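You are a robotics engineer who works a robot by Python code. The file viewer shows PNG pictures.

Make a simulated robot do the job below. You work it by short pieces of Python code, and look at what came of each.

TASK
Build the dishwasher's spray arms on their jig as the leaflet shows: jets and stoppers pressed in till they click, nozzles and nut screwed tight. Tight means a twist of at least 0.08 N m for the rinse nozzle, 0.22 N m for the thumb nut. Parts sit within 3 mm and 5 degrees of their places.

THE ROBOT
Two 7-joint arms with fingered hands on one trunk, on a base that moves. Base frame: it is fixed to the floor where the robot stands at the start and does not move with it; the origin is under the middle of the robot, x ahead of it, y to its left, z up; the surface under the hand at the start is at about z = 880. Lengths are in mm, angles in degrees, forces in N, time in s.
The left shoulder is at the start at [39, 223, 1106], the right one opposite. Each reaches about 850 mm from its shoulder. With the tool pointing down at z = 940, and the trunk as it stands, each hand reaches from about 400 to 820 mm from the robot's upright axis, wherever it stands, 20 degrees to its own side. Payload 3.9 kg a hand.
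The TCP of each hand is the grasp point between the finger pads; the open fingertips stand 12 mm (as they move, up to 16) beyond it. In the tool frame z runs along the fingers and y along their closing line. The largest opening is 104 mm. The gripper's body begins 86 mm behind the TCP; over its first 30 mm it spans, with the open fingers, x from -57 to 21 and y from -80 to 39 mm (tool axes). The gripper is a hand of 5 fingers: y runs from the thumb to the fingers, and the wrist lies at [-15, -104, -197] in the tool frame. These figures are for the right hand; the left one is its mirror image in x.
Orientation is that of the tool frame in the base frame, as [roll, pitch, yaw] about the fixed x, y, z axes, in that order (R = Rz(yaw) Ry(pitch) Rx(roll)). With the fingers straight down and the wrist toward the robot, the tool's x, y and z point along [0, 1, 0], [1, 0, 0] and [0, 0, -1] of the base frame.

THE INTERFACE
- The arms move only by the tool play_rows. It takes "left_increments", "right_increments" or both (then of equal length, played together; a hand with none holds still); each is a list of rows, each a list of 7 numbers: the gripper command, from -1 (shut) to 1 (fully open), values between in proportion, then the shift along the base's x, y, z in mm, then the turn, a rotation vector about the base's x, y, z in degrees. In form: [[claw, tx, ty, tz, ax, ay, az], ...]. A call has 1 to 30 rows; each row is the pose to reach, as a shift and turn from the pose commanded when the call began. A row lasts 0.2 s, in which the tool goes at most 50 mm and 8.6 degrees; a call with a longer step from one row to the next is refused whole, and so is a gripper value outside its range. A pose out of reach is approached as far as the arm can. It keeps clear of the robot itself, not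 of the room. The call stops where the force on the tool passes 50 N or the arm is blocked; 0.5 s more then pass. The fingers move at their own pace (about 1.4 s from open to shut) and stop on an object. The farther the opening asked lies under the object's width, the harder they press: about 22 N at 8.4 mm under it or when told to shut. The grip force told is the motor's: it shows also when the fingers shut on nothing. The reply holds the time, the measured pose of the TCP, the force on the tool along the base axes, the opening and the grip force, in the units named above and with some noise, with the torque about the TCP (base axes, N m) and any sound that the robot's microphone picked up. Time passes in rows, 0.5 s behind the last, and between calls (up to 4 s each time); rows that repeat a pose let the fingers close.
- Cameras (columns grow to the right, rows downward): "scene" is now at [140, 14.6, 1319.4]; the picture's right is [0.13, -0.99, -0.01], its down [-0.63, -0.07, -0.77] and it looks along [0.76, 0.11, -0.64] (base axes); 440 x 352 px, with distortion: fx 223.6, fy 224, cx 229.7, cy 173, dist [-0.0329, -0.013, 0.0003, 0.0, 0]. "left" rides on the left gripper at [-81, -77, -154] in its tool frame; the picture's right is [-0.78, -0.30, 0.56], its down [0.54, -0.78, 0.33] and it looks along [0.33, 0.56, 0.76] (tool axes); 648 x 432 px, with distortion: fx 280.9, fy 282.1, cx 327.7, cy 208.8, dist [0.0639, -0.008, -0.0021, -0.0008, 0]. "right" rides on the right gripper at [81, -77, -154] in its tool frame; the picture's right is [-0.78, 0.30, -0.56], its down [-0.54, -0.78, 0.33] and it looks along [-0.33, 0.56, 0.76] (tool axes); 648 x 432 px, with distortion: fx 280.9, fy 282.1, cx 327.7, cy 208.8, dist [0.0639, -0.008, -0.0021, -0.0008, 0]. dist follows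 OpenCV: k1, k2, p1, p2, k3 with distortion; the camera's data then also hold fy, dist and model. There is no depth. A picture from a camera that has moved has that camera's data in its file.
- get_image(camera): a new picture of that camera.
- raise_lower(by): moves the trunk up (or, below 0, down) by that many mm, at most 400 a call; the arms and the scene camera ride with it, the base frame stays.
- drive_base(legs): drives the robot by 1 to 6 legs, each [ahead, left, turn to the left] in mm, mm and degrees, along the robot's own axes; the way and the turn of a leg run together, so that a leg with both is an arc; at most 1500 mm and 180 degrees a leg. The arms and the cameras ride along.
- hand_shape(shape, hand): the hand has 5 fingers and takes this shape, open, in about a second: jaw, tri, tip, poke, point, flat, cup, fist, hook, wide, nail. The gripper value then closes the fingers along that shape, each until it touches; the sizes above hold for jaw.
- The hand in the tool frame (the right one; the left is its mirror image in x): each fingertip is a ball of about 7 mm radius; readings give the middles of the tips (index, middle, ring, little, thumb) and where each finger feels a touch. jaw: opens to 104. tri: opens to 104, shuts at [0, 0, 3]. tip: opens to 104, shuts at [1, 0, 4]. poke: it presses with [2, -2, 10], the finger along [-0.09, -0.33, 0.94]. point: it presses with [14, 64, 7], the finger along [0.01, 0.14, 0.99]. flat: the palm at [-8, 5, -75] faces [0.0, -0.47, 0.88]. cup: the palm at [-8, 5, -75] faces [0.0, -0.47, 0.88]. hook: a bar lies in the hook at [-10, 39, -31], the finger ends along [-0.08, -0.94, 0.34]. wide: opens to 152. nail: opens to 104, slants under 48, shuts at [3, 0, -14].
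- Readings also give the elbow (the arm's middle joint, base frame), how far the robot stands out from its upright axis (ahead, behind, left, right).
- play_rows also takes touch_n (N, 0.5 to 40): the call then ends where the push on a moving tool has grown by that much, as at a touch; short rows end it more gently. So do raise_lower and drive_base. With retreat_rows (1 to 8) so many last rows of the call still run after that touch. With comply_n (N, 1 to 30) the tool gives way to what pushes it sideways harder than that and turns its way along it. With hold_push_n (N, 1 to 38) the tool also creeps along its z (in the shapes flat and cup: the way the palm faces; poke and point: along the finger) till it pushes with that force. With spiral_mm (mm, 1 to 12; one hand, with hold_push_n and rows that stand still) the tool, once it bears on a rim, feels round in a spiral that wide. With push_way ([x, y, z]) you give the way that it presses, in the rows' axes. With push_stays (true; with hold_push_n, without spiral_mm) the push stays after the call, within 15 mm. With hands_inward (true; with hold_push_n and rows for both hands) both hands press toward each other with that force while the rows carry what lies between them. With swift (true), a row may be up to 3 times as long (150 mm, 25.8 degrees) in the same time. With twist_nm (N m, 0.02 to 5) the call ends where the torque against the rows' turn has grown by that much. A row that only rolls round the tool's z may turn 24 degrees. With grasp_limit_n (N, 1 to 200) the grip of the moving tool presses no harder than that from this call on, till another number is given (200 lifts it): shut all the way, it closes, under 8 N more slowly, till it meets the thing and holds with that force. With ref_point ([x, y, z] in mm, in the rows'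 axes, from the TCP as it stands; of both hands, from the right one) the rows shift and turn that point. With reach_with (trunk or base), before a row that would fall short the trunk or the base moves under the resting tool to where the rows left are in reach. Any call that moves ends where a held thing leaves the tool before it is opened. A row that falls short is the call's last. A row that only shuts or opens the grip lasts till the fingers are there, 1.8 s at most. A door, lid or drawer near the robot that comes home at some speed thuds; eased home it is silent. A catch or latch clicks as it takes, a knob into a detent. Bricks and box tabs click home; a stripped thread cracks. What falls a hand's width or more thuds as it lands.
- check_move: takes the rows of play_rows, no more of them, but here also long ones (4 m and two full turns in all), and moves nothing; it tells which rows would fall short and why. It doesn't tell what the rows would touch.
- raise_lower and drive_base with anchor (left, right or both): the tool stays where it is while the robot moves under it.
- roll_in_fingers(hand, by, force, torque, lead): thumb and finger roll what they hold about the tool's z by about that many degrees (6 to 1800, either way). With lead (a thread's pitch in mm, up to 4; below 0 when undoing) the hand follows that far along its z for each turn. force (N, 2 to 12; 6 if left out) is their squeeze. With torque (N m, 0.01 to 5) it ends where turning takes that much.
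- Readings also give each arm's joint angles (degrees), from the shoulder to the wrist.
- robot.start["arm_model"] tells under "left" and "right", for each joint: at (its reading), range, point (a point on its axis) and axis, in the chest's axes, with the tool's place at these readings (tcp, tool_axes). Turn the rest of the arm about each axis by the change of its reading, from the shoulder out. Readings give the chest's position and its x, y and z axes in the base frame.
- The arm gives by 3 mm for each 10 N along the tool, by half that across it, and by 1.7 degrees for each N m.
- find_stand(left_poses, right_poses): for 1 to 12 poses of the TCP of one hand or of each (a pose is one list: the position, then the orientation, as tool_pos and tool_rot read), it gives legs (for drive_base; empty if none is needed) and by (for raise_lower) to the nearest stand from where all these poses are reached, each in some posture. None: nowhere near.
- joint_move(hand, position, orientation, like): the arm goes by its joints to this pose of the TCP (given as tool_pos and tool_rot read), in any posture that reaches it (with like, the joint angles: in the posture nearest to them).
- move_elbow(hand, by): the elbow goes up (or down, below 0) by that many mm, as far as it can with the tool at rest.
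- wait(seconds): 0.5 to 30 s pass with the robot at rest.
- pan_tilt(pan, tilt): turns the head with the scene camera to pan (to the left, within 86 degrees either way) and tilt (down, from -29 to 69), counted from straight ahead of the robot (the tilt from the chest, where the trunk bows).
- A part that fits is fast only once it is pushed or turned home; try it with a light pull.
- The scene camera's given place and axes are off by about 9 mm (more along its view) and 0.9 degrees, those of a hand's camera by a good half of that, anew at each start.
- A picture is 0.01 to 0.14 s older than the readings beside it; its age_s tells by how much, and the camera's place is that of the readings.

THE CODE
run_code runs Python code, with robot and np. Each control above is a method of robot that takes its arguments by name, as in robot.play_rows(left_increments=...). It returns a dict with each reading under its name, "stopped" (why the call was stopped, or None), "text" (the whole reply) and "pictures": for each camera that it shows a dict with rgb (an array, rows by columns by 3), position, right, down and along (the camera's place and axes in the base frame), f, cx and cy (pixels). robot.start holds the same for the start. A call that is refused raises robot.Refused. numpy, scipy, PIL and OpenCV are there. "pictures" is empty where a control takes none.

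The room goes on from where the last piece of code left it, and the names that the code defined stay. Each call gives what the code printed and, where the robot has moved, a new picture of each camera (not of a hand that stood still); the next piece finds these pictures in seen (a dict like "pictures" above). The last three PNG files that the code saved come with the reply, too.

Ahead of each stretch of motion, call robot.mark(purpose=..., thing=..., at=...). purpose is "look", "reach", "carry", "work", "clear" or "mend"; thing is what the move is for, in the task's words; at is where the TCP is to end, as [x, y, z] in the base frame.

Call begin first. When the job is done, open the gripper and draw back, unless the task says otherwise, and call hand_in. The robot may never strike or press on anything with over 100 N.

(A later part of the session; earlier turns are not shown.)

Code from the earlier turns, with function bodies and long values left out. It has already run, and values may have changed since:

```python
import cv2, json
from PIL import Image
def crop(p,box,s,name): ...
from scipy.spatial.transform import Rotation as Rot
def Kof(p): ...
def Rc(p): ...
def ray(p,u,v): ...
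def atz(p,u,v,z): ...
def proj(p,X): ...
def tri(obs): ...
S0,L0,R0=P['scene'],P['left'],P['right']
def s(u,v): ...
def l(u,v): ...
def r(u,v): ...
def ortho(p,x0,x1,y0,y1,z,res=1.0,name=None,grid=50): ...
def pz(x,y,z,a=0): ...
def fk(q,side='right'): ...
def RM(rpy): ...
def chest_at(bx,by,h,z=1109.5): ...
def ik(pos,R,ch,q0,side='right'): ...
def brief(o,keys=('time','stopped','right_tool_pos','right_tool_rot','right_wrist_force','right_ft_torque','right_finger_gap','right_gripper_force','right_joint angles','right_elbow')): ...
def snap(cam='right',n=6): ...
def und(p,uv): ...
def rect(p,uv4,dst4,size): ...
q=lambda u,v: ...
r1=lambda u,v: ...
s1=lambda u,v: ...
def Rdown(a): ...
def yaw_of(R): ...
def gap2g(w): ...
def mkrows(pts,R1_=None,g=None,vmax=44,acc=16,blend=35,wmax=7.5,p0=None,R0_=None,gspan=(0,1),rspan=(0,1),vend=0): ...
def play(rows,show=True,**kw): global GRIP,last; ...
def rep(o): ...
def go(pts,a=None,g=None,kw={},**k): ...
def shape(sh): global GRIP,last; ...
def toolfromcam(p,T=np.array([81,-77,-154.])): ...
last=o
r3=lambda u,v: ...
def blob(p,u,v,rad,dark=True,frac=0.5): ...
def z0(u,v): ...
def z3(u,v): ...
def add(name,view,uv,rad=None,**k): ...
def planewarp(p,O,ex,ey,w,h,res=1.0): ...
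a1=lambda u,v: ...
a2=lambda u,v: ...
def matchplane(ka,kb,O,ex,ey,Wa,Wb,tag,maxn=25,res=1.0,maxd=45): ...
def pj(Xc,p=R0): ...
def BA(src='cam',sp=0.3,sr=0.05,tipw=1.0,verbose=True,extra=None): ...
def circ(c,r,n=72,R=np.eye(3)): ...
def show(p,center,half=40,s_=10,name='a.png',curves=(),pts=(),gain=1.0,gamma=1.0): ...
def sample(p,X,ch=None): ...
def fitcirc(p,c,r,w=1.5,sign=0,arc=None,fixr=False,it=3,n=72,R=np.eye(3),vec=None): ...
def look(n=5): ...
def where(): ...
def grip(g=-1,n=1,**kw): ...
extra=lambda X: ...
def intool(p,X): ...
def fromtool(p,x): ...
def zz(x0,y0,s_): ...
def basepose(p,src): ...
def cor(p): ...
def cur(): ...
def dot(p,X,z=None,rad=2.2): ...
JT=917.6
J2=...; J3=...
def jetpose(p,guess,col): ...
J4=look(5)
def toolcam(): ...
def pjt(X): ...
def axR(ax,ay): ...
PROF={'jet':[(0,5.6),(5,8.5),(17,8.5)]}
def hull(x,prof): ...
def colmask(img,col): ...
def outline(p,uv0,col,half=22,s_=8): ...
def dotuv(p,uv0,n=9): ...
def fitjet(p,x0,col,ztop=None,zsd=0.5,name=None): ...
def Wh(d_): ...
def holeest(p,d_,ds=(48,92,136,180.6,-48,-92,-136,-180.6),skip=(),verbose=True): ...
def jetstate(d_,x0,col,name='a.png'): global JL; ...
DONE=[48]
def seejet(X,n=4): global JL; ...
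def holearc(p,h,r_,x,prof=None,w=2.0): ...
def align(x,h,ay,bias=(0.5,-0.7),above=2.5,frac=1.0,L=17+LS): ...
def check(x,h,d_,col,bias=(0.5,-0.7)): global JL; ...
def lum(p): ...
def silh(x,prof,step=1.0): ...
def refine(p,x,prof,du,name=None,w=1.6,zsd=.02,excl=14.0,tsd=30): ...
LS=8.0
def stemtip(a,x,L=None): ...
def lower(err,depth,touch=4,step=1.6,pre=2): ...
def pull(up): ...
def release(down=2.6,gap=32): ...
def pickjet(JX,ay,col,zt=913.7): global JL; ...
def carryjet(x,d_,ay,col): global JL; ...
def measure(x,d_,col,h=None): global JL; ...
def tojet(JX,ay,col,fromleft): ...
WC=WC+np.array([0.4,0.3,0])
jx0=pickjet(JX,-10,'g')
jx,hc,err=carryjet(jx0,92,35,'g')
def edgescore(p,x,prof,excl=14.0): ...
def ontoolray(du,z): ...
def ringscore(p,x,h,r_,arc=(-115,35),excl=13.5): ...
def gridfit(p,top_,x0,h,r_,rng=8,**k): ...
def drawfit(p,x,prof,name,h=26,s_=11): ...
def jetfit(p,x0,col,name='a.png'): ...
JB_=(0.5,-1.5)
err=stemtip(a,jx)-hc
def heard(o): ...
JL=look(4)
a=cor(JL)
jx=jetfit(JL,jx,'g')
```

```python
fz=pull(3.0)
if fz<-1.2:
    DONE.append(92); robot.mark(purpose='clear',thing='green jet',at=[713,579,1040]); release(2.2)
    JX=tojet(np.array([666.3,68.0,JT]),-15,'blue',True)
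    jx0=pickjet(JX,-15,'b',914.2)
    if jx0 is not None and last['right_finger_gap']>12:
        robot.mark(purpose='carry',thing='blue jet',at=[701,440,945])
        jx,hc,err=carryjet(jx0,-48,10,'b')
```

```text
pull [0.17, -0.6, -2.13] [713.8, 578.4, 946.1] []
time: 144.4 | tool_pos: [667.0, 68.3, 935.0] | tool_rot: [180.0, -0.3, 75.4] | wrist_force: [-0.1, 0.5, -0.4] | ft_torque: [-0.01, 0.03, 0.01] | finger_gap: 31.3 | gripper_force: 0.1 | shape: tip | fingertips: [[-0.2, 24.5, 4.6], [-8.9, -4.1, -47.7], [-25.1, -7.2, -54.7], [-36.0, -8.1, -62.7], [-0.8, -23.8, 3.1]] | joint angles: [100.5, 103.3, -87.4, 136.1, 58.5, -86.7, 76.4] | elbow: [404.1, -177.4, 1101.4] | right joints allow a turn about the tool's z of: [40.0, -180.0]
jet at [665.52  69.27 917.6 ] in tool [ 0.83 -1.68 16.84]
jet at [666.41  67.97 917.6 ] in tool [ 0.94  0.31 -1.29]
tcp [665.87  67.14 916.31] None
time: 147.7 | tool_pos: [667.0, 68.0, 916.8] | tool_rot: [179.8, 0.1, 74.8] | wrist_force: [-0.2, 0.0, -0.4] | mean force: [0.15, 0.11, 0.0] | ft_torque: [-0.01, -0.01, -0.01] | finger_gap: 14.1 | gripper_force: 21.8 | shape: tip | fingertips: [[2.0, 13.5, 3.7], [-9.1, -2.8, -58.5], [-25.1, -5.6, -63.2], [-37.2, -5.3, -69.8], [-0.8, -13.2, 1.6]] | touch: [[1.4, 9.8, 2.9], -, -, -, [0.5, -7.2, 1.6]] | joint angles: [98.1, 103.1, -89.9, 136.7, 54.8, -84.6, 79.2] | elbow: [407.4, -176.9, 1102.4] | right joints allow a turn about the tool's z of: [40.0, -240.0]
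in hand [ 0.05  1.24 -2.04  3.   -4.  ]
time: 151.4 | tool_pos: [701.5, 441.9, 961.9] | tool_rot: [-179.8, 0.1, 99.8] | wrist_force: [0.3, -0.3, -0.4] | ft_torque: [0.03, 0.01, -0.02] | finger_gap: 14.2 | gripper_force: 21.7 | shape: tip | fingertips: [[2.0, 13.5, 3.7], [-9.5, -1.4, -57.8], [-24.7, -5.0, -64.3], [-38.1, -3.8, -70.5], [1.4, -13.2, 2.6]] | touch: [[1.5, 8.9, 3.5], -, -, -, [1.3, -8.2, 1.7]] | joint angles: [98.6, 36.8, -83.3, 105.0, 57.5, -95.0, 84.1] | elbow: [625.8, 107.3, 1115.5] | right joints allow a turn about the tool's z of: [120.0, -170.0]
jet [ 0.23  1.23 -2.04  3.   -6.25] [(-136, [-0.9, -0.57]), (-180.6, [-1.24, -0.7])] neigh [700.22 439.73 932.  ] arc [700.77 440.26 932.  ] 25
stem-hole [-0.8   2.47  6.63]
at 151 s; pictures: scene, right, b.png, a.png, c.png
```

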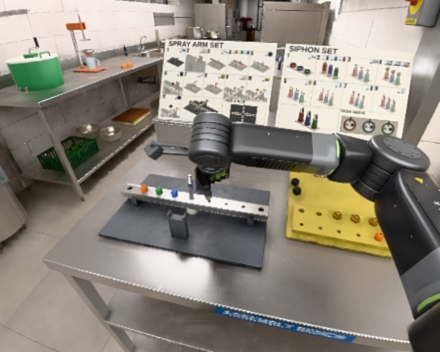

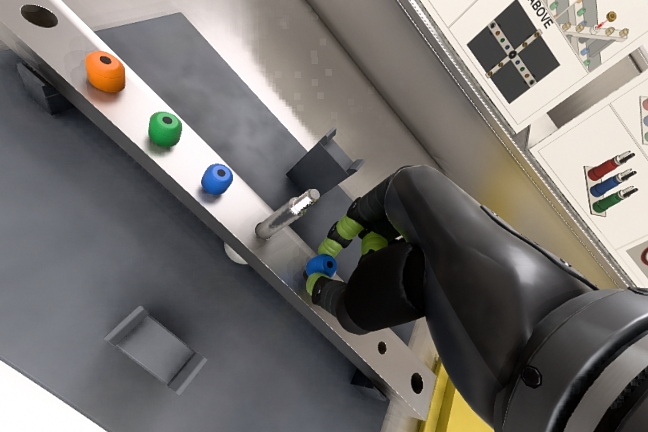

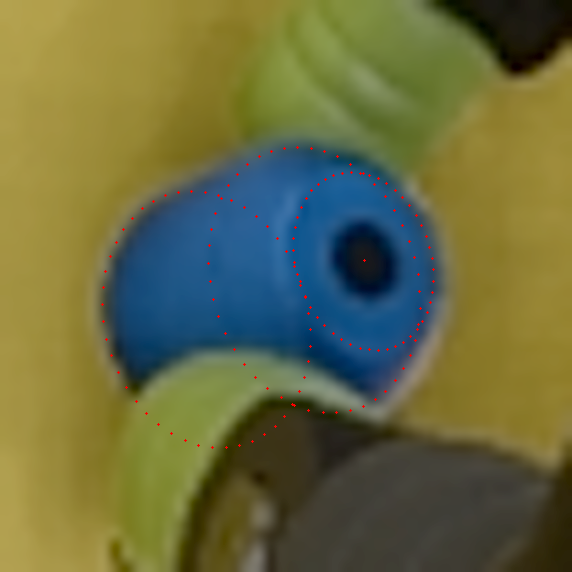

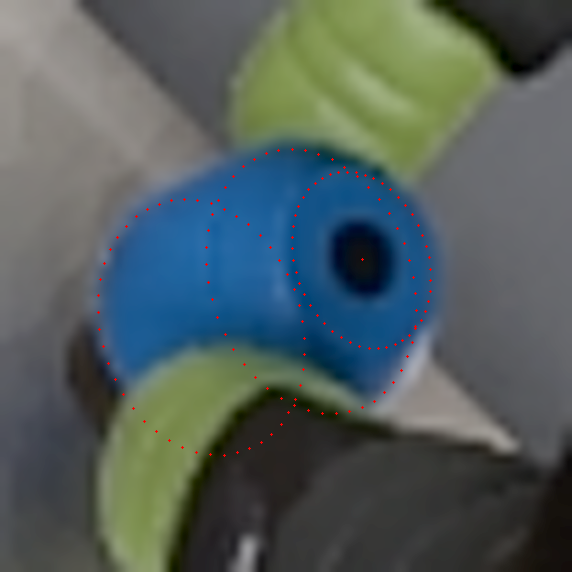

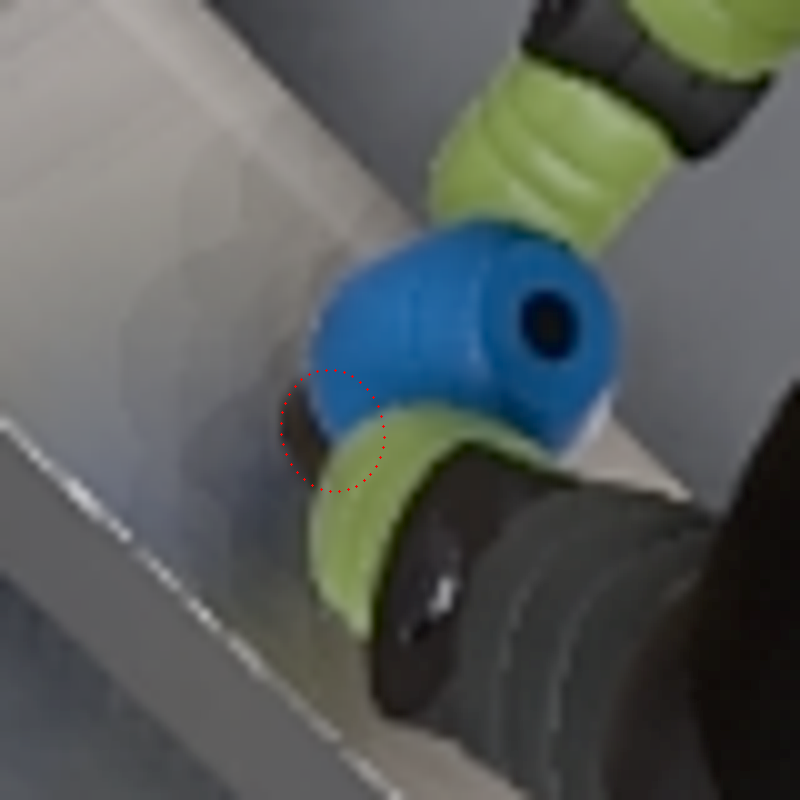

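```python
def lower2(a,tipw,axw,target,depth,touch=7,step=1.6,frac=1.0,g=-1):
    rv=np.cross(axw,[0,0,-1.]); rv=np.degrees(rv)*frac
    if np.linalg.norm(rv)<1.5: rv=rv*0
    err=tipw-target; arm=tipw-a['T']; pre=3 if np.linalg.norm(rv)>3 or np.linalg.norm(err[:2])>3 else 2; rows=[]
    for f in np.linspace(0,1,pre+1)[1:]:
        d=np.array([-err[0]*f,-err[1]*f,-f*max(0,err[2]-3.0)])-(Rot.from_rotvec(rv*f,degrees=True).apply(arm)-arm); rows.append([g,*d,*(rv*f)])
    z=max(0,err[2]-3.0); 
    while z<err[2]+depth: z+=step; r_=list(rows[-1]); r_[3]-=step; rows.append(r_)
    return play([[float(v) for v in r_] for r_ in rows],touch_n=touch)
def jetin(jx,hc,col):
    global JL
    a=cor(JL); axw=a['TR']@axR(jx[3]-JB_[0],jx[4]-JB_[1])[:,2]
    o=lower2(a,stemtip(a,jx),axw,hc,LS+6)
    JL=look(4); a=cor(JL); x=jetfit(JL,jx,col); print(x,'head bottom-hole',stemtip(a,x,0)-hc); return bool(heard(o)),x
jx[4]=-5.2
robot.mark(purpose='work',thing='blue jet',at=[701,440,946])
ok,jx=jetin(jx,hc,'b')
```

```text
time: 154.8 | tool_pos: [697.0, 438.6, 947.3] | tool_rot: [176.6, 2.7, 99.6] | wrist_force: [1.0, -1.3, 0.9] | ft_torque: [0.03, 0.05, 0.01] | finger_gap: 14.0 | gripper_force: 21.9 | shape: tip | fingertips: [[2.0, 13.5, 3.7], [-9.5, -1.4, -57.8], [-24.7, -5.0, -64.3], [-38.1, -3.8, -70.5], [1.6, -13.2, 1.9]] | touch: [[1.2, 10.7, 2.9], -, -, -, [2.2, -7.9, 2.8]] | joint angles: [98.4, 36.2, -86.7, 107.7, 52.7, -95.9, 86.8] | elbow: [619.6, 110.8, 1114.8] | right joints allow a turn about the tool's z of: [110.0, -220.0] | heard: snap | stopped in row 14 (right hand): the force on the tool changed by as much as was asked; the commanded pose now lies on the row's line, as far along as the tool got
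[ 0.35  1.64 -2.04  5.25 -6.45] head bottom-hole [-1.87 -0.67  0.14]
at 155 s; pictures: scene, right, a.png
```

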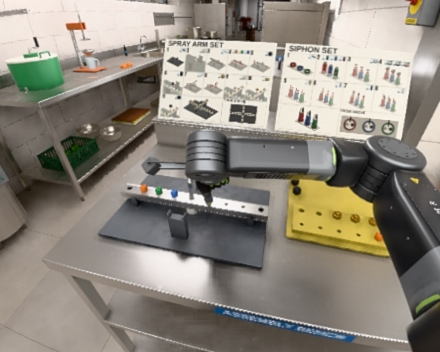

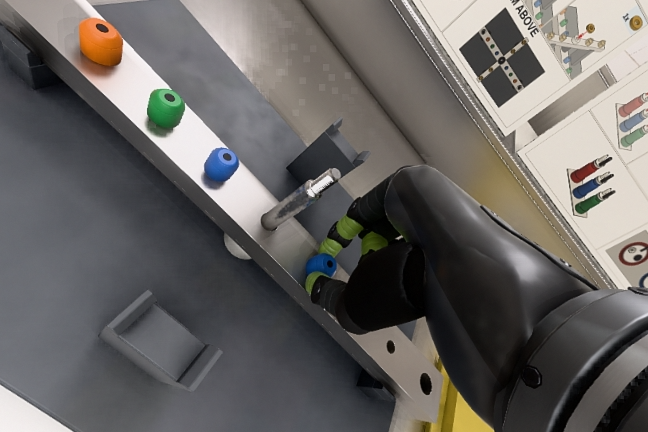

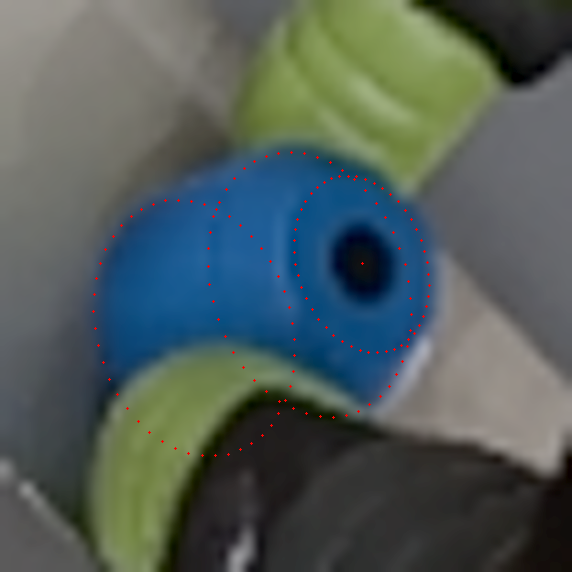

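```python
def pickjet(JX,ay,col,zt=914.0):
    global JL
    tg=JX-Rdown(ay)@np.array([0.9,0,0]); tg[2]=zt
    go(tg,ay,g=gap2g(30),vmax=11,acc=7,kw=dict(show=False)); 
    c,a=seejet(JX,2); e=intool(a,c); print('tcp',a['T'],last.get('right_touch'))
    if np.linalg.norm(e[:2])>5: print('NOT THERE'); return None
    d=a['TR']@np.array([e[0]-0.6,e[1]-0.0,0])*0.8; dz=float(np.clip((zt-a['T'][2])*.9,-2.5,1))
    if last.get('right_touch'): dz=max(dz,0.3)
    play([[gap2g(22),d[0],d[1],dz,0,0,0],[gap2g(14),d[0],d[1],dz,0,0,0]]+[[-1,d[0],d[1],dz,0,0,0]]*3,grasp_limit_n=200)
    JL=look(4); a=cor(JL); zt_=(intool(a,JX)[2]+e[2]+dz)/2
    x=jetfit(JL,[0.6,0,zt_,0,0],col,name='b.png'); print('in hand',x); return x
fz=pull(3.2)
if fz<-1.2:
    DONE.append(-48); robot.mark(purpose='clear',thing='blue jet',at=[698,438,995]); release(2.2)
    JX=tojet(np.array([660.5,23.5,JT]),-20,'orange',False)
    jx0=pickjet(JX,-20,'o')
    if jx0 is not None and last['right_finger_gap']>12:
        robot.mark(purpose='carry',thing='orange jet',at=[693,352,945])
        jx,hc,err=carryjet(jx0,-136,15,'o')
```

```text
pull [0.73, 0.04, -2.74] [699.8, 437.6, 947.7] []
time: 161.8 | tool_pos: [659.6, 24.3, 935.3] | tool_rot: [180.0, -0.2, 70.1] | wrist_force: [-0.3, 0.3, 0.1] | ft_torque: [0.03, -0.01, -0.01] | finger_gap: 32.8 | gripper_force: 0.0 | shape: tip | fingertips: [[-0.2, 22.5, 4.1], [-7.5, -4.2, -47.2], [-24.9, -7.0, -55.7], [-36.1, -8.0, -62.5], [0.1, -24.0, 3.0]] | joint angles: [98.4, 110.2, -84.6, 135.4, 59.2, -85.6, 74.3] | elbow: [370.3, -187.6, 1099.7] | right joints allow a turn about the tool's z of: [40.0, -180.0]
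jet at [659.72  24.29 917.6 ] in tool [ 0.07 -0.56 16.81]
jet at [660.74  24.23 917.6 ] in tool [ 0.84  1.97 -1.24]
tcp [658.61  24.11 916.35] None
time: 164.4 | tool_pos: [660.3, 23.8, 914.6] | tool_rot: [180.0, -0.2, 70.2] | wrist_force: [-0.1, -0.5, -0.6] | mean force: [-0.23, -0.2, -0.07] | ft_torque: [-0.01, 0.01, -0.02] | finger_gap: 16.8 | gripper_force: 22.1 | shape: tip | fingertips: [[2.7, 13.3, 2.9], [-8.7, -3.5, -55.6], [-25.3, -6.9, -63.5], [-36.1, -7.2, -68.6], [0.2, -13.5, 1.9]] | touch: [[2.3, 9.5, 2.4], -, -, -, [0.9, -9.4, 1.6]] | joint angles: [96.3, 110.8, -87.9, 135.9, 55.8, -82.0, 76.4] | elbow: [363.8, -189.3, 1101.9] | right joints allow a turn about the tool's z of: [40.0, -230.0]
in hand [ 0.64  0.6  -3.3   3.5  -3.  ]
time: 167.9 | tool_pos: [694.6, 352.9, 960.4] | tool_rot: [179.7, 0.4, 104.7] | wrist_force: [0.0, -0.4, -0.7] | ft_torque: [0.02, -0.02, -0.01] | finger_gap: 16.8 | gripper_force: 22.1 | shape: tip | fingertips: [[2.7, 13.3, 2.9], [-9.3, -2.8, -59.2], [-25.2, -3.7, -65.8], [-36.5, -4.8, -71.7], [2.1, -12.9, 1.5]] | touch: [[1.7, 9.6, 3.0], -, -, -, [1.6, -8.9, 1.7]] | joint angles: [97.3, 54.1, -81.7, 119.0, 58.9, -90.6, 77.2] | elbow: [600.5, 11.6, 1115.6] | right joints allow a turn about the tool's z of: [120.0, -220.0]
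jet [ 1.2   0.52 -3.3   4.75 -3.75] [(-92, [-2.3, -0.18])] neigh [691.71 352.48 932.  ] arc [691.26 352.37 932.  ] 30
stem-hole [1.7  3.76 6.12]
at 168 s; pictures: scene, right, b.png, a.png, c.png
```

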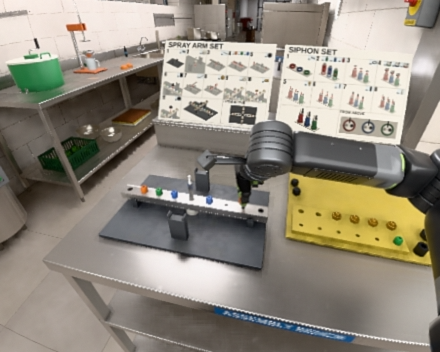

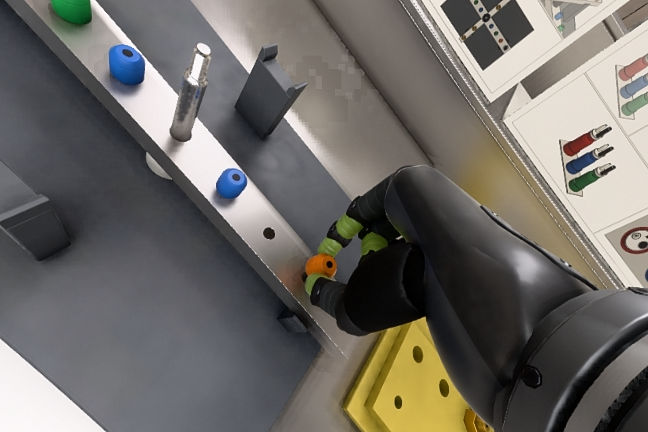

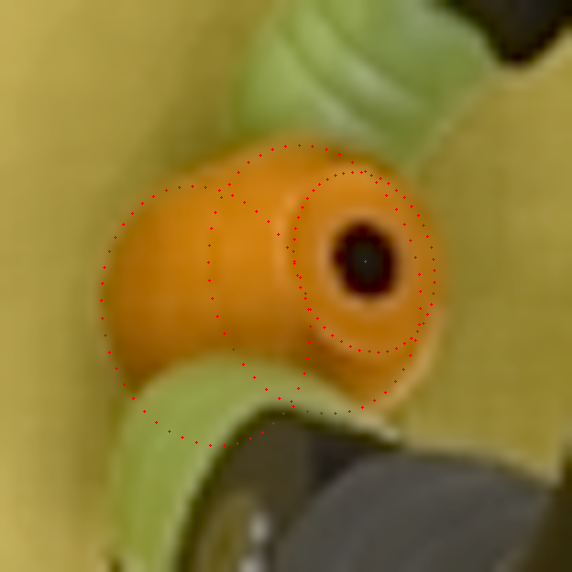

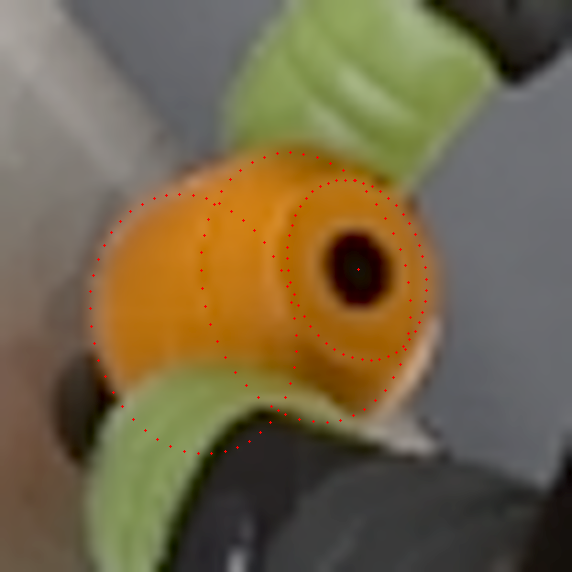

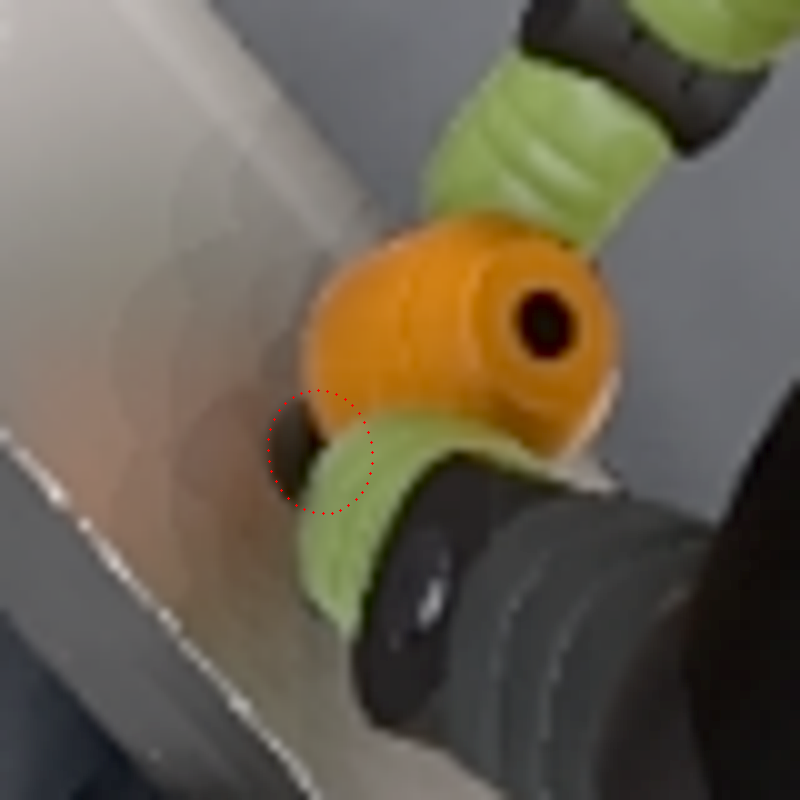

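```python
jx[3:]=[3.3,-3.2]
robot.mark(purpose='work',thing='orange jet',at=[692,351,946])
ok,jx=jetin(jx,hc,'o')
if ok: fz=pull(3.0)
```

```text
time: 171.5 | tool_pos: [691.4, 348.8, 945.9] | tool_rot: [178.3, 2.4, 104.6] | wrist_force: [-0.7, 1.5, -0.4] | ft_torque: [0.01, 0.01, 0.03] | finger_gap: 16.4 | gripper_force: 21.9 | shape: tip | fingertips: [[2.7, 13.3, 2.9], [-9.3, -2.8, -59.2], [-25.2, -3.7, -65.8], [-36.5, -4.8, -71.7], [2.1, -12.9, 1.5]] | touch: [[2.2, 9.5, 3.0], -, -, -, [2.3, -8.3, 1.6]] | joint angles: [97.2, 54.0, -84.7, 121.0, 55.4, -90.9, 79.1] | elbow: [603.6, 11.9, 1115.0] | right joints allow a turn about the tool's z of: [120.0, -230.0] | heard: snap | stopped in row 14 (right hand): the force on the tool changed by as much as was asked; the commanded pose now lies on the row's line, as far along as the tool got
[ 1.51  0.86 -3.3   3.8  -0.95] head bottom-hole [ 0.59 -1.65 -0.51]
pull [0.05, 1.64, -2.74] [691.5, 350.4, 946.2] []
at 173 s; pictures: scene, right, a.png
```

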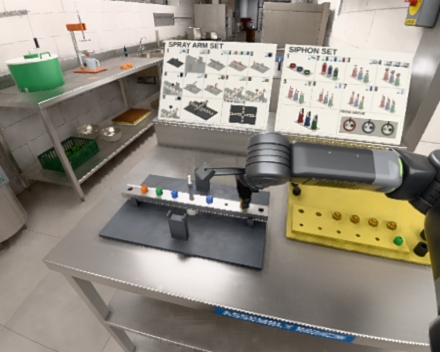

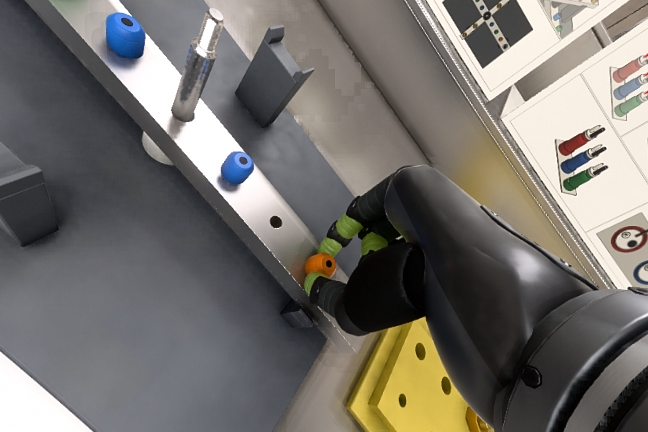

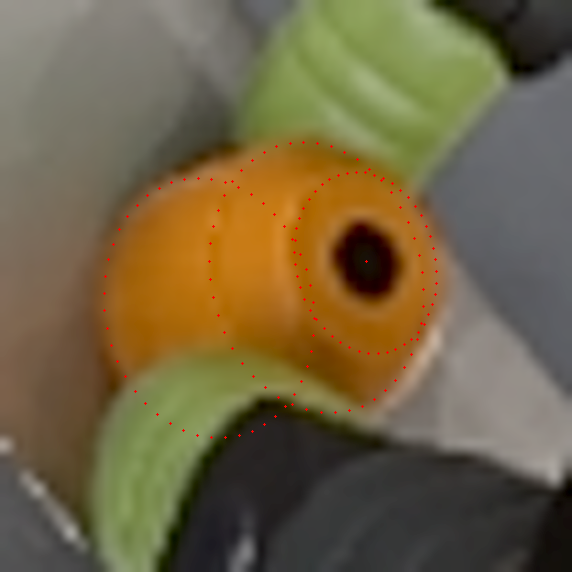

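```python
DONE.append(-136); WC=WC+np.array([-1.2,-0.3,0]); robot.mark(purpose='clear',thing='orange jet',at=[691,350,995]); release(2.4)
JX=tojet(np.array([655,-20.5,JT]),-25,'green',False)
jx0=pickjet(JX,-25,'g',913.6)
if jx0 is not None and last['right_finger_gap']>12:
    robot.mark(purpose='carry',thing='green jet',at=[696,396,945])
    jx,hc,err=carryjet(jx0,-92,20,'g')
```

```text
time: 178.1 | tool_pos: [652.7, -18.8, 939.5] | tool_rot: [-179.9, 0.3, 65.2] | wrist_force: [0.4, 0.1, 0.0] | ft_torque: [0.01, 0.04, -0.01] | finger_gap: 34.1 | gripper_force: 0.2 | shape: tip | fingertips: [[0.1, 23.0, 3.5], [-9.0, -4.2, -48.5], [-24.7, -7.1, -54.9], [-36.1, -8.1, -61.4], [-0.2, -23.9, 3.3]] | joint angles: [100.5, 115.6, -85.8, 133.5, 59.4, -85.9, 71.2] | elbow: [337.2, -193.6, 1097.6] | right joints allow a turn about the tool's z of: [40.0, -170.0]
jet at [654.92 -21.37 917.6 ] in tool [-1.36  2.5  21.69]
jet at [654.71 -21.72 917.6 ] in tool [ 2.53 -0.37 -4.3 ]
tcp [654.01 -24.17 913.29] [[3.9, 23.8, 12.0], None, None, None, None]
time: 181.1 | tool_pos: [653.2, -22.1, 914.3] | tool_rot: [179.8, -0.1, 64.8] | wrist_force: [-1.8, -0.4, 3.3] | mean force: [-3.03, 0.37, 3.43] | ft_torque: [-0.01, 0.01, 0.03] | finger_gap: 21.0 | gripper_force: 19.8 | shape: tip | fingertips: [[2.3, 10.9, 2.5], [-8.4, -3.2, -56.2], [-25.5, -5.6, -63.4], [-36.9, -5.8, -69.2], [-0.8, -18.7, 3.4]] | touch: [[2.0, 7.0, 2.6], -, -, -, [1.4, -23.0, 12.5]] | joint angles: [99.2, 116.9, -90.5, 133.8, 55.2, -81.4, 73.6] | elbow: [332.0, -196.4, 1094.7] | right joints allow a turn about the tool's z of: [50.0, -180.0] | stopped in row 5 (right hand): the held thing left the tool; the commanded pose is now the measured one
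in hand [ 0.42 -4.12 -4.25  4.   -4.5 ]
time: 184.6 | tool_pos: [703.1, 398.6, 958.6] | tool_rot: [179.9, 0.1, 110.0] | wrist_force: [0.0, 0.1, 0.1] | ft_torque: [-0.04, 0.03, 0.02] | finger_gap: 15.2 | gripper_force: 22.0 | shape: tip | fingertips: [[1.3, 11.4, 2.2], [-8.8, -1.5, -58.9], [-24.6, -4.6, -64.9], [-36.2, -4.9, -70.0], [-1.0, -15.5, 2.3]] | touch: [[1.0, 7.6, 3.4], -, -, -, [-1.2, -9.9, 2.3]] | joint angles: [97.3, 47.5, -81.7, 112.2, 58.8, -87.4, 72.8] | elbow: [615.3, 50.8, 1112.5] | right joints allow a turn about the tool's z of: [130.0, -210.0]
jet [ 1.16 -1.67 -4.25  1.25  1.75] [(-180.6, [-1.83, -1.52])] neigh [694.62 394.69 932.  ] arc [694.48 394.5  932.  ] 49
stem-hole [7.43 5.94 5.92]
at 185 s; pictures: scene, right, b.png, a.png, c.png
```

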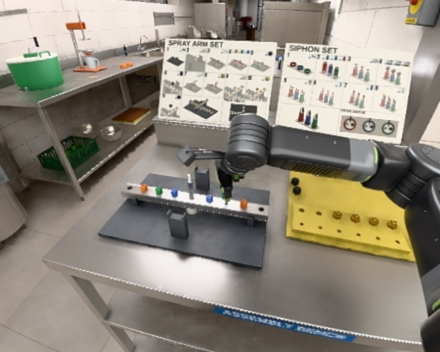

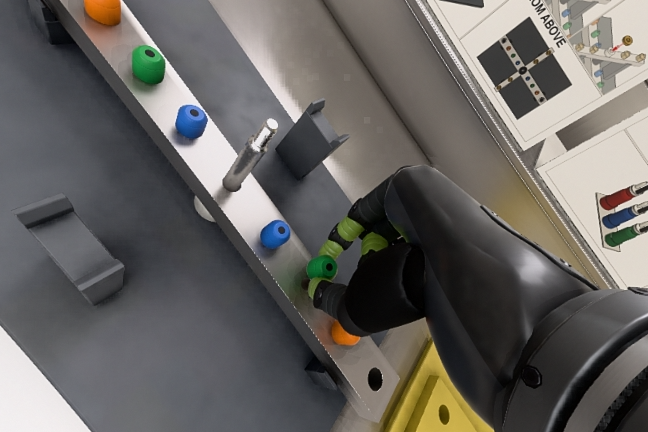

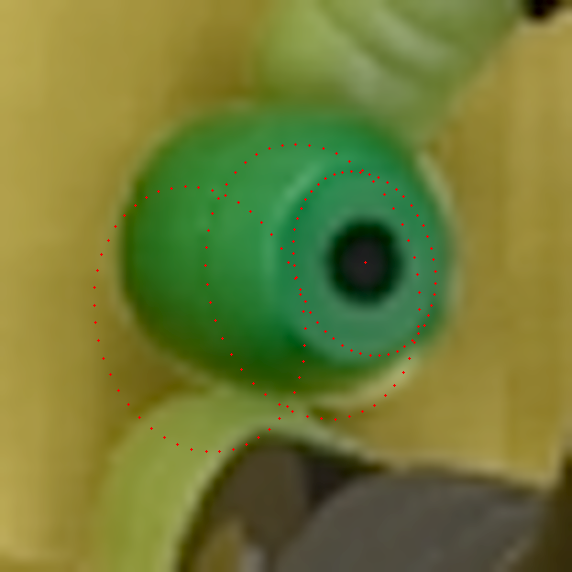

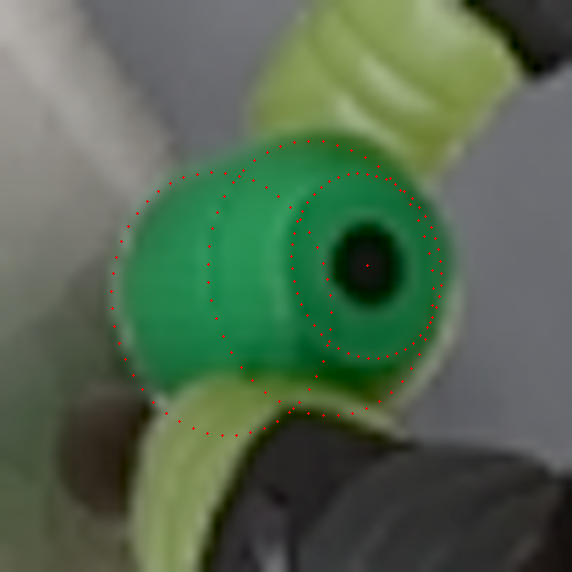

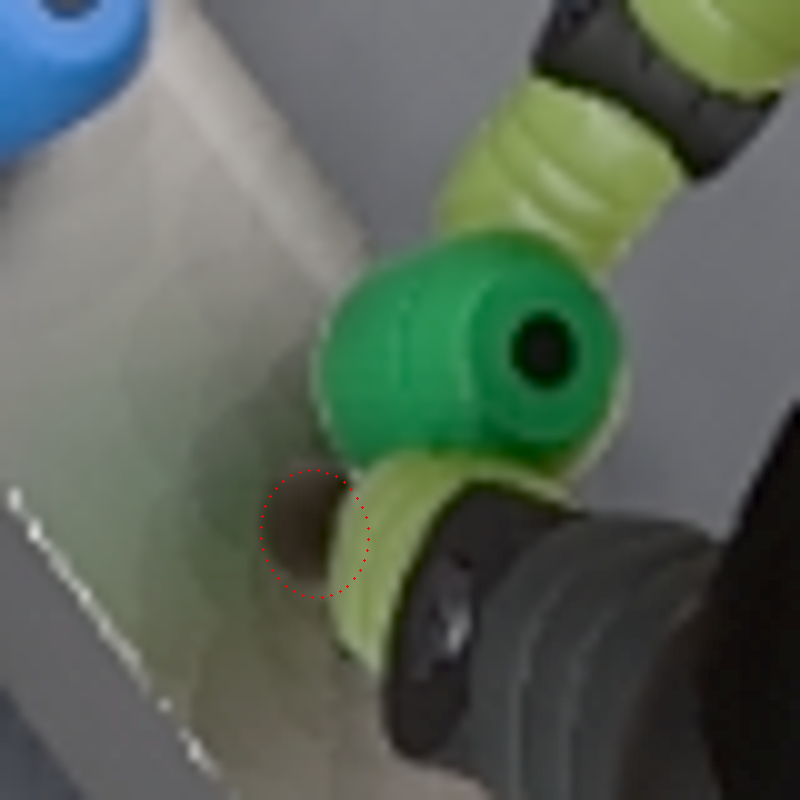

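```python
a=cor(JL); axw=a['TR']@axR(jx[3]-JB_[0],jx[4]-JB_[1])[:,2]; rv=np.degrees(np.cross(axw,[0,0,-1.]))
Rn=Rot.from_rotvec(rv,degrees=True).as_matrix()@a['TR']; tipt=intool(a,stemtip(a,jx))
go(hc+[0,0,5.5]-Rn@tipt,Rn,vmax=5,acc=3,wmax=2.5,kw=dict(show=False))
jx,hc,err=measure(jx,-92,'g',hc)
```

```text
jet [ 1.82 -3.27 -4.25  1.75  5.25] [(-180.6, [-0.09, 0.06])] neigh [694.39 394.56 932.  ] arc [694.81 395.06 932.  ] 28
stem-hole [-3.36 -1.04  6.66]
at 187 s; pictures: scene, right, a.png, c.png
```

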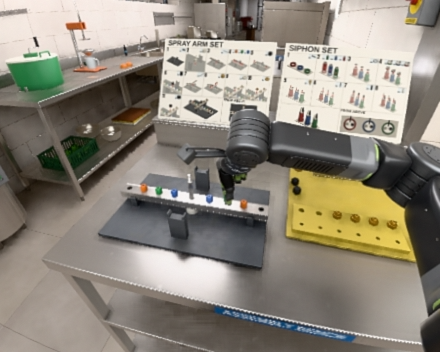

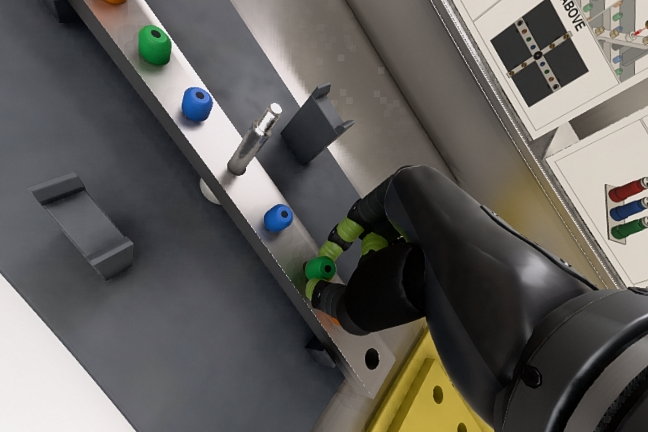

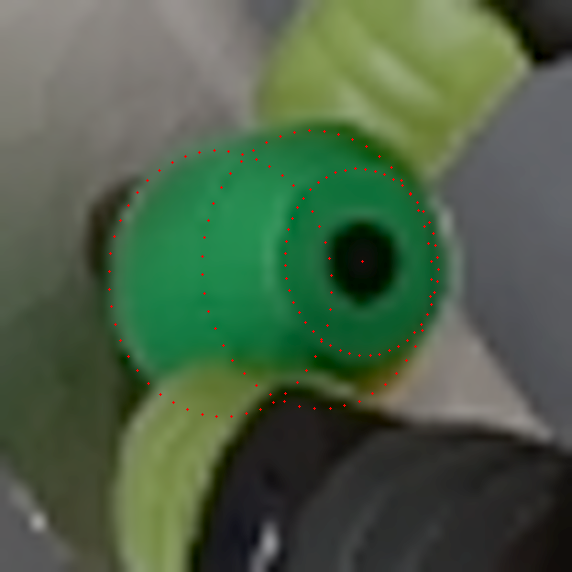

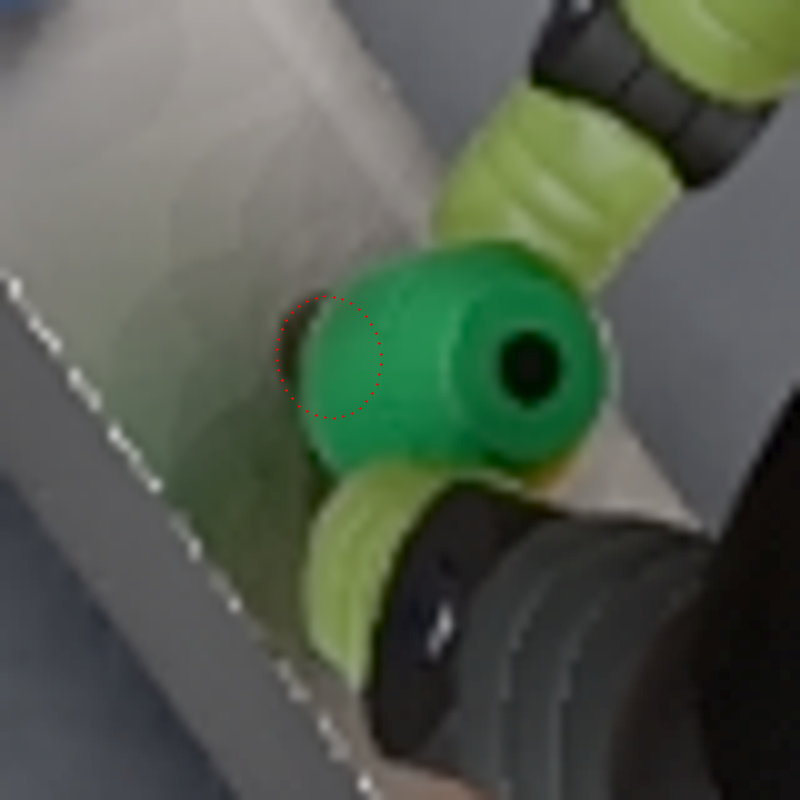

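```python
robot.mark(purpose='work',thing='green jet',at=[696,395,945])
a=cor(JL); axw=a['TR']@axR(jx[3]-JB_[0],jx[4]-JB_[1])[:,2]
o=lower2(a,stemtip(a,jx),axw,hc,LS+6,frac=.6)
JL=look(4); a=cor(JL); jx=jetfit(JL,jx,'g'); print(jx,'head bottom-hole',stemtip(a,jx,0)-hc)
if heard(o): fz=pull(3.0)
```

```text
time: 189.7 | tool_pos: [699.2, 394.3, 945.7] | tool_rot: [-174.4, 0.9, 109.9] | wrist_force: [-0.4, 1.4, 0.6] | ft_torque: [-0.01, -0.02, 0.0] | finger_gap: 13.7 | gripper_force: 22.5 | shape: tip | fingertips: [[1.3, 9.6, 2.3], [-8.1, -3.1, -59.2], [-24.6, -4.6, -64.9], [-36.2, -4.9, -70.0], [-1.4, -15.8, 2.2]] | touch: [[0.6, 7.2, 3.0], -, -, -, [-1.5, -10.6, 3.1]] | joint angles: [96.2, 46.7, -81.2, 109.2, 63.1, -88.9, 70.2] | elbow: [612.9, 57.2, 1106.7] | right joints allow a turn about the tool's z of: [140.0, -180.0] | stopped in row 13 (right hand): the force on the tool changed by as much as was asked; the commanded pose now lies on the row's line, as far along as the tool got
[ 1.46 -3.6  -4.25  1.75  6.5 ] head bottom-hole [1.66 0.03 0.87]
at 190 s; pictures: scene, right, a.png
```

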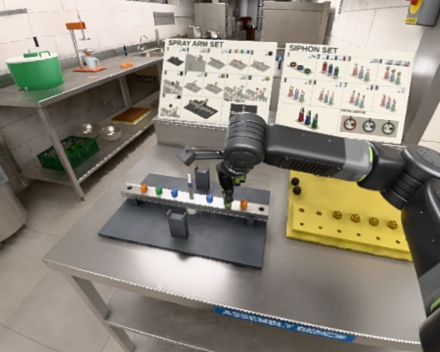

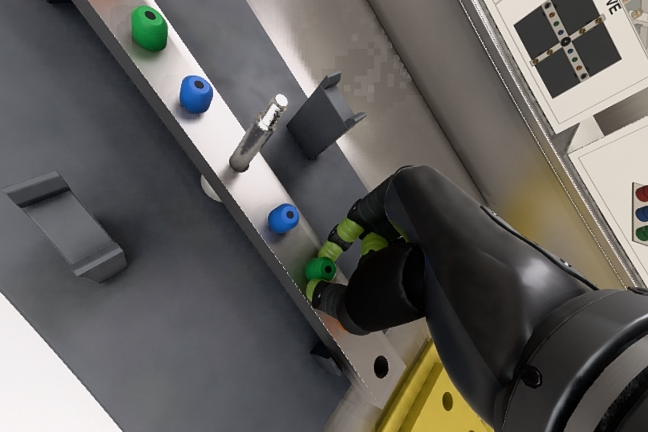

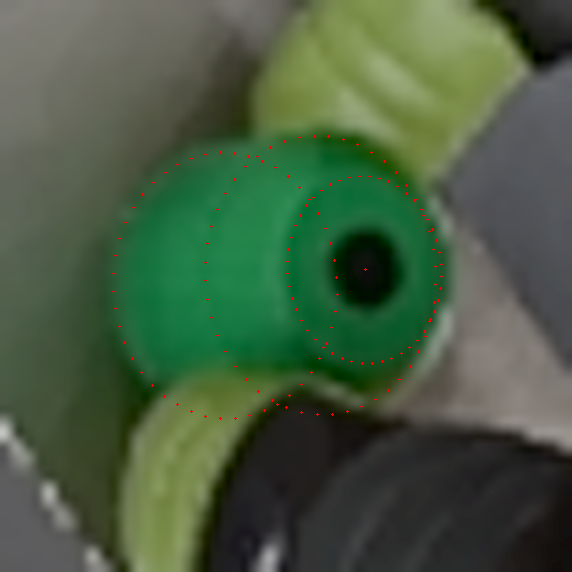

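```python
o=play([[-1,0,0,-1.6*k,0,0,0] for k in range(1,9)],touch_n=14)
JL=look(4); a=cor(JL); jx=jetfit(JL,jx,'g'); print(jx,'head bottom-hole',stemtip(a,jx,0)-hc)
```

```text
time: 191.7 | tool_pos: [699.2, 394.6, 945.4] | tool_rot: [-174.7, 1.1, 109.7] | wrist_force: [-0.5, 0.6, 2.1] | ft_torque: [-0.02, -0.01, 0.01] | finger_gap: 13.8 | gripper_force: 21.6 | shape: tip | fingertips: [[1.3, 9.6, 2.3], [-8.1, -3.1, -59.2], [-24.6, -4.6, -64.9], [-36.2, -4.9, -70.0], [-1.4, -15.8, 2.2]] | touch: [[1.0, 7.2, 3.0], -, -, -, [-1.6, -12.4, 2.4]] | joint angles: [96.0, 46.6, -81.0, 109.3, 62.6, -89.1, 70.4] | elbow: [613.6, 58.1, 1107.8] | right joints allow a turn about the tool's z of: [140.0, -190.0] | stopped in row 7 (right hand): the force on the tool changed by as much as was asked; the commanded pose now lies on the row's line, as far along as the tool got
[ 1.26 -3.84 -4.25  3.    7.25] head bottom-hole [1.8  0.47 0.8 ]
at 192 s; pictures: scene, a.png
```

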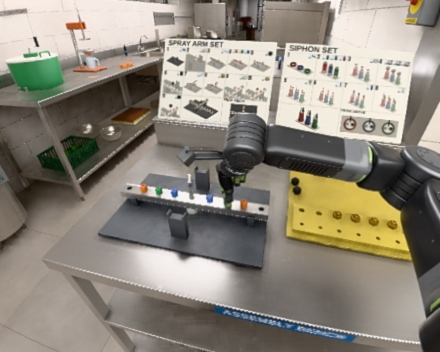

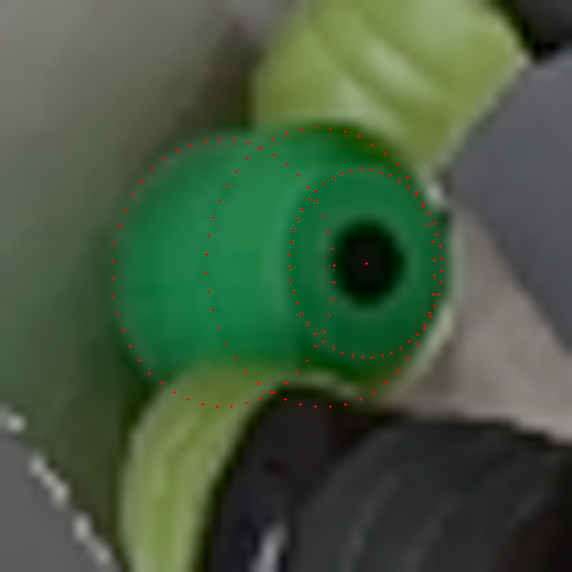

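```python
robot.mark(purpose='mend',thing='green jet',at=[695,395,947])
t,R=cur(); rv=Rot.from_matrix(Rdown(20)@R.T).as_rotvec(degrees=True); d=np.r_[(hc+[0.5,0.2,0]-Rdown(20)@[0.7,0,0]-t)[:2],947.3-t[2]]
play([[gap2g(22),0,0,0.5,0,0,0],[gap2g(30),0,0,1,0,0,0],[gap2g(30),*(d*.5+[0,0,.5]),*(rv*.5)],[gap2g(30),*d,*rv]]); where()
JL=look(5); a=cor(JL); du=dotuv(JL,pjt([0.7,0,-2.5]),8)
hb=dot(a,Wh(-48)+[0,0,17]); print('blue',hb-Wh(-48)); hn=fitcirc(a,Wh(-181),7.4,2.5,sign=1); print(hn[0]-Wh(-181),hn[1:])
for z in (949,950,951): print(z,atz(a,*du,z)-Wh(-92),intool(a,atz(a,*du,z)))
print(jetfit(JL,np.r_[intool(a,atz(a,*du,949.6)),0,0],'g'))
```

```text
time: 193.8 | tool_pos: [694.0, 393.2, 948.7] | tool_rot: [-179.7, 0.1, 110.3] | wrist_force: [0.7, 0.9, -0.4] | ft_torque: [0.0, -0.01, -0.01] | finger_gap: 31.1 | gripper_force: 0.1 | shape: tip | fingertips: [[0.1, 22.8, 4.3], [-8.7, -4.9, -48.8], [-24.6, -6.8, -55.3], [-35.2, -7.6, -62.1], [0.3, -22.9, 3.0]] | joint angles: [95.2, 48.4, -81.0, 114.7, 57.7, -87.9, 73.7] | elbow: [611.5, 45.3, 1104.7] | right joints allow a turn about the tool's z of: [120.0, -210.0]
TCP(cam) [693.13 393.72 947.19] [-179.67    0.09  110.31]
blue [-0.35 -0.91 17.  ]
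[-0.53 -1.22  0.  ] (7.31, 0.118)
949 [ 0.5  -1.75 17.  ] [-0.63  3.82 -1.83]
950 [-0.16 -1.42 18.  ] [-0.1   3.32 -2.83]
951 [-0.81 -1.1  19.  ] [ 0.43  2.82 -3.83]
[-0.31  3.52 -2.43  2.5  -2.5 ]
at 194 s; pictures: scene, right, a.png
```

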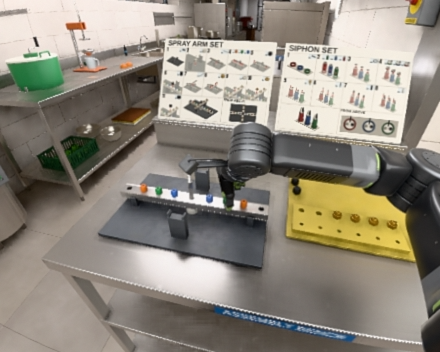

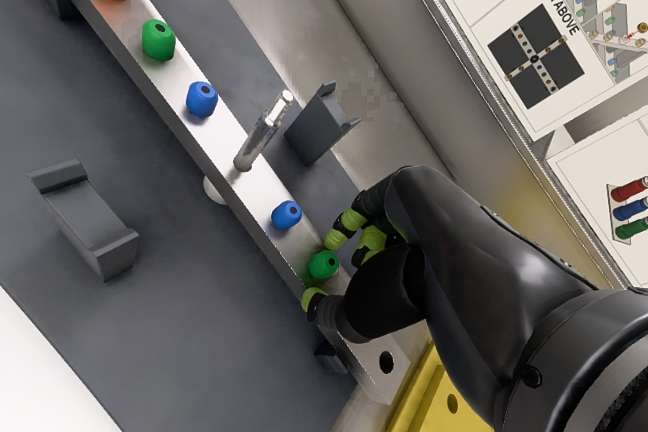

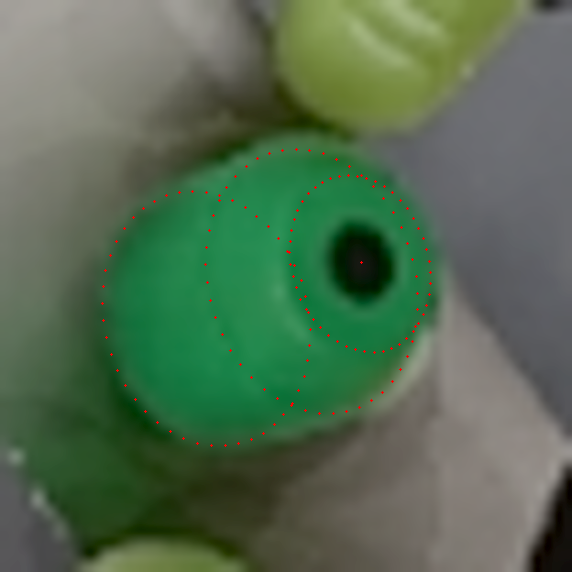

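```python
d=a['TR']@np.array([-0.6,3.1,0]); d[2]=-0.4
play([[gap2g(26),*(d*.6),0,0,0],[gap2g(20),*d,0,0,0],[gap2g(12),*d,0,0,0]]+[[-1,*d,0,0,0]]*3)
o=play([[-1,0,0,-1.6*k,0,0,0] for k in range(1,13)],touch_n=18)
JL=look(4); a=cor(JL); jx=jetfit(JL,[0.6,0,-3.5,0,0],'g'); print(jx)
if heard(o): fz=pull(3.0+max(0,last['right_wrist_force'][2])*.7)
```

```text
time: 195.7 | tool_pos: [695.8, 394.1, 946.4] | tool_rot: [-179.6, 0.1, 110.3] | wrist_force: [0.2, 0.2, 0.4] | mean force: [-0.39, -0.25, 0.39] | ft_torque: [-0.01, 0.01, 0.02] | finger_gap: 16.2 | gripper_force: 22.2 | shape: tip | fingertips: [[0.7, 13.7, 3.6], [-8.6, -3.4, -55.9], [-24.7, -6.7, -63.2], [-36.3, -8.0, -68.0], [0.0, -13.4, 1.1]] | touch: [[1.4, 9.7, 2.8], -, -, -, [-0.3, -8.8, 2.7]] | joint angles: [95.1, 48.3, -81.0, 113.9, 57.7, -87.5, 73.2] | elbow: [612.2, 46.1, 1101.8] | right joints allow a turn about the tool's z of: [120.0, -210.0]
time: 198.0 | tool_pos: [696.1, 394.8, 944.7] | tool_rot: [179.8, -0.1, 110.4] | wrist_force: [-0.9, 0.3, 2.3] | ft_torque: [0.0, -0.01, 0.0] | finger_gap: 16.2 | gripper_force: 21.5 | shape: tip | fingertips: [[0.7, 13.7, 3.6], [-9.2, -2.9, -58.2], [-24.7, -4.9, -65.0], [-36.1, -4.5, -71.4], [1.5, -12.8, 2.0]] | touch: [[0.9, 10.3, 3.8], -, -, -, [1.5, -9.0, 4.0]] | joint angles: [94.5, 48.5, -80.7, 114.3, 56.8, -87.3, 73.5] | elbow: [612.2, 44.0, 1098.6] | right joints allow a turn about the tool's z of: [120.0, -210.0] | heard: snap | stopped in row 9 (right hand): the force on the tool changed by as much as was asked; the commanded pose now lies on the row's line, as far along as the tool got
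[ 0.56  1.45 -3.5   2.5  -1.25]
pull [-1.07, -0.04, -2.82] [697.8, 394.5, 948.1] []
at 199 s; pictures: scene, right, a.png
```

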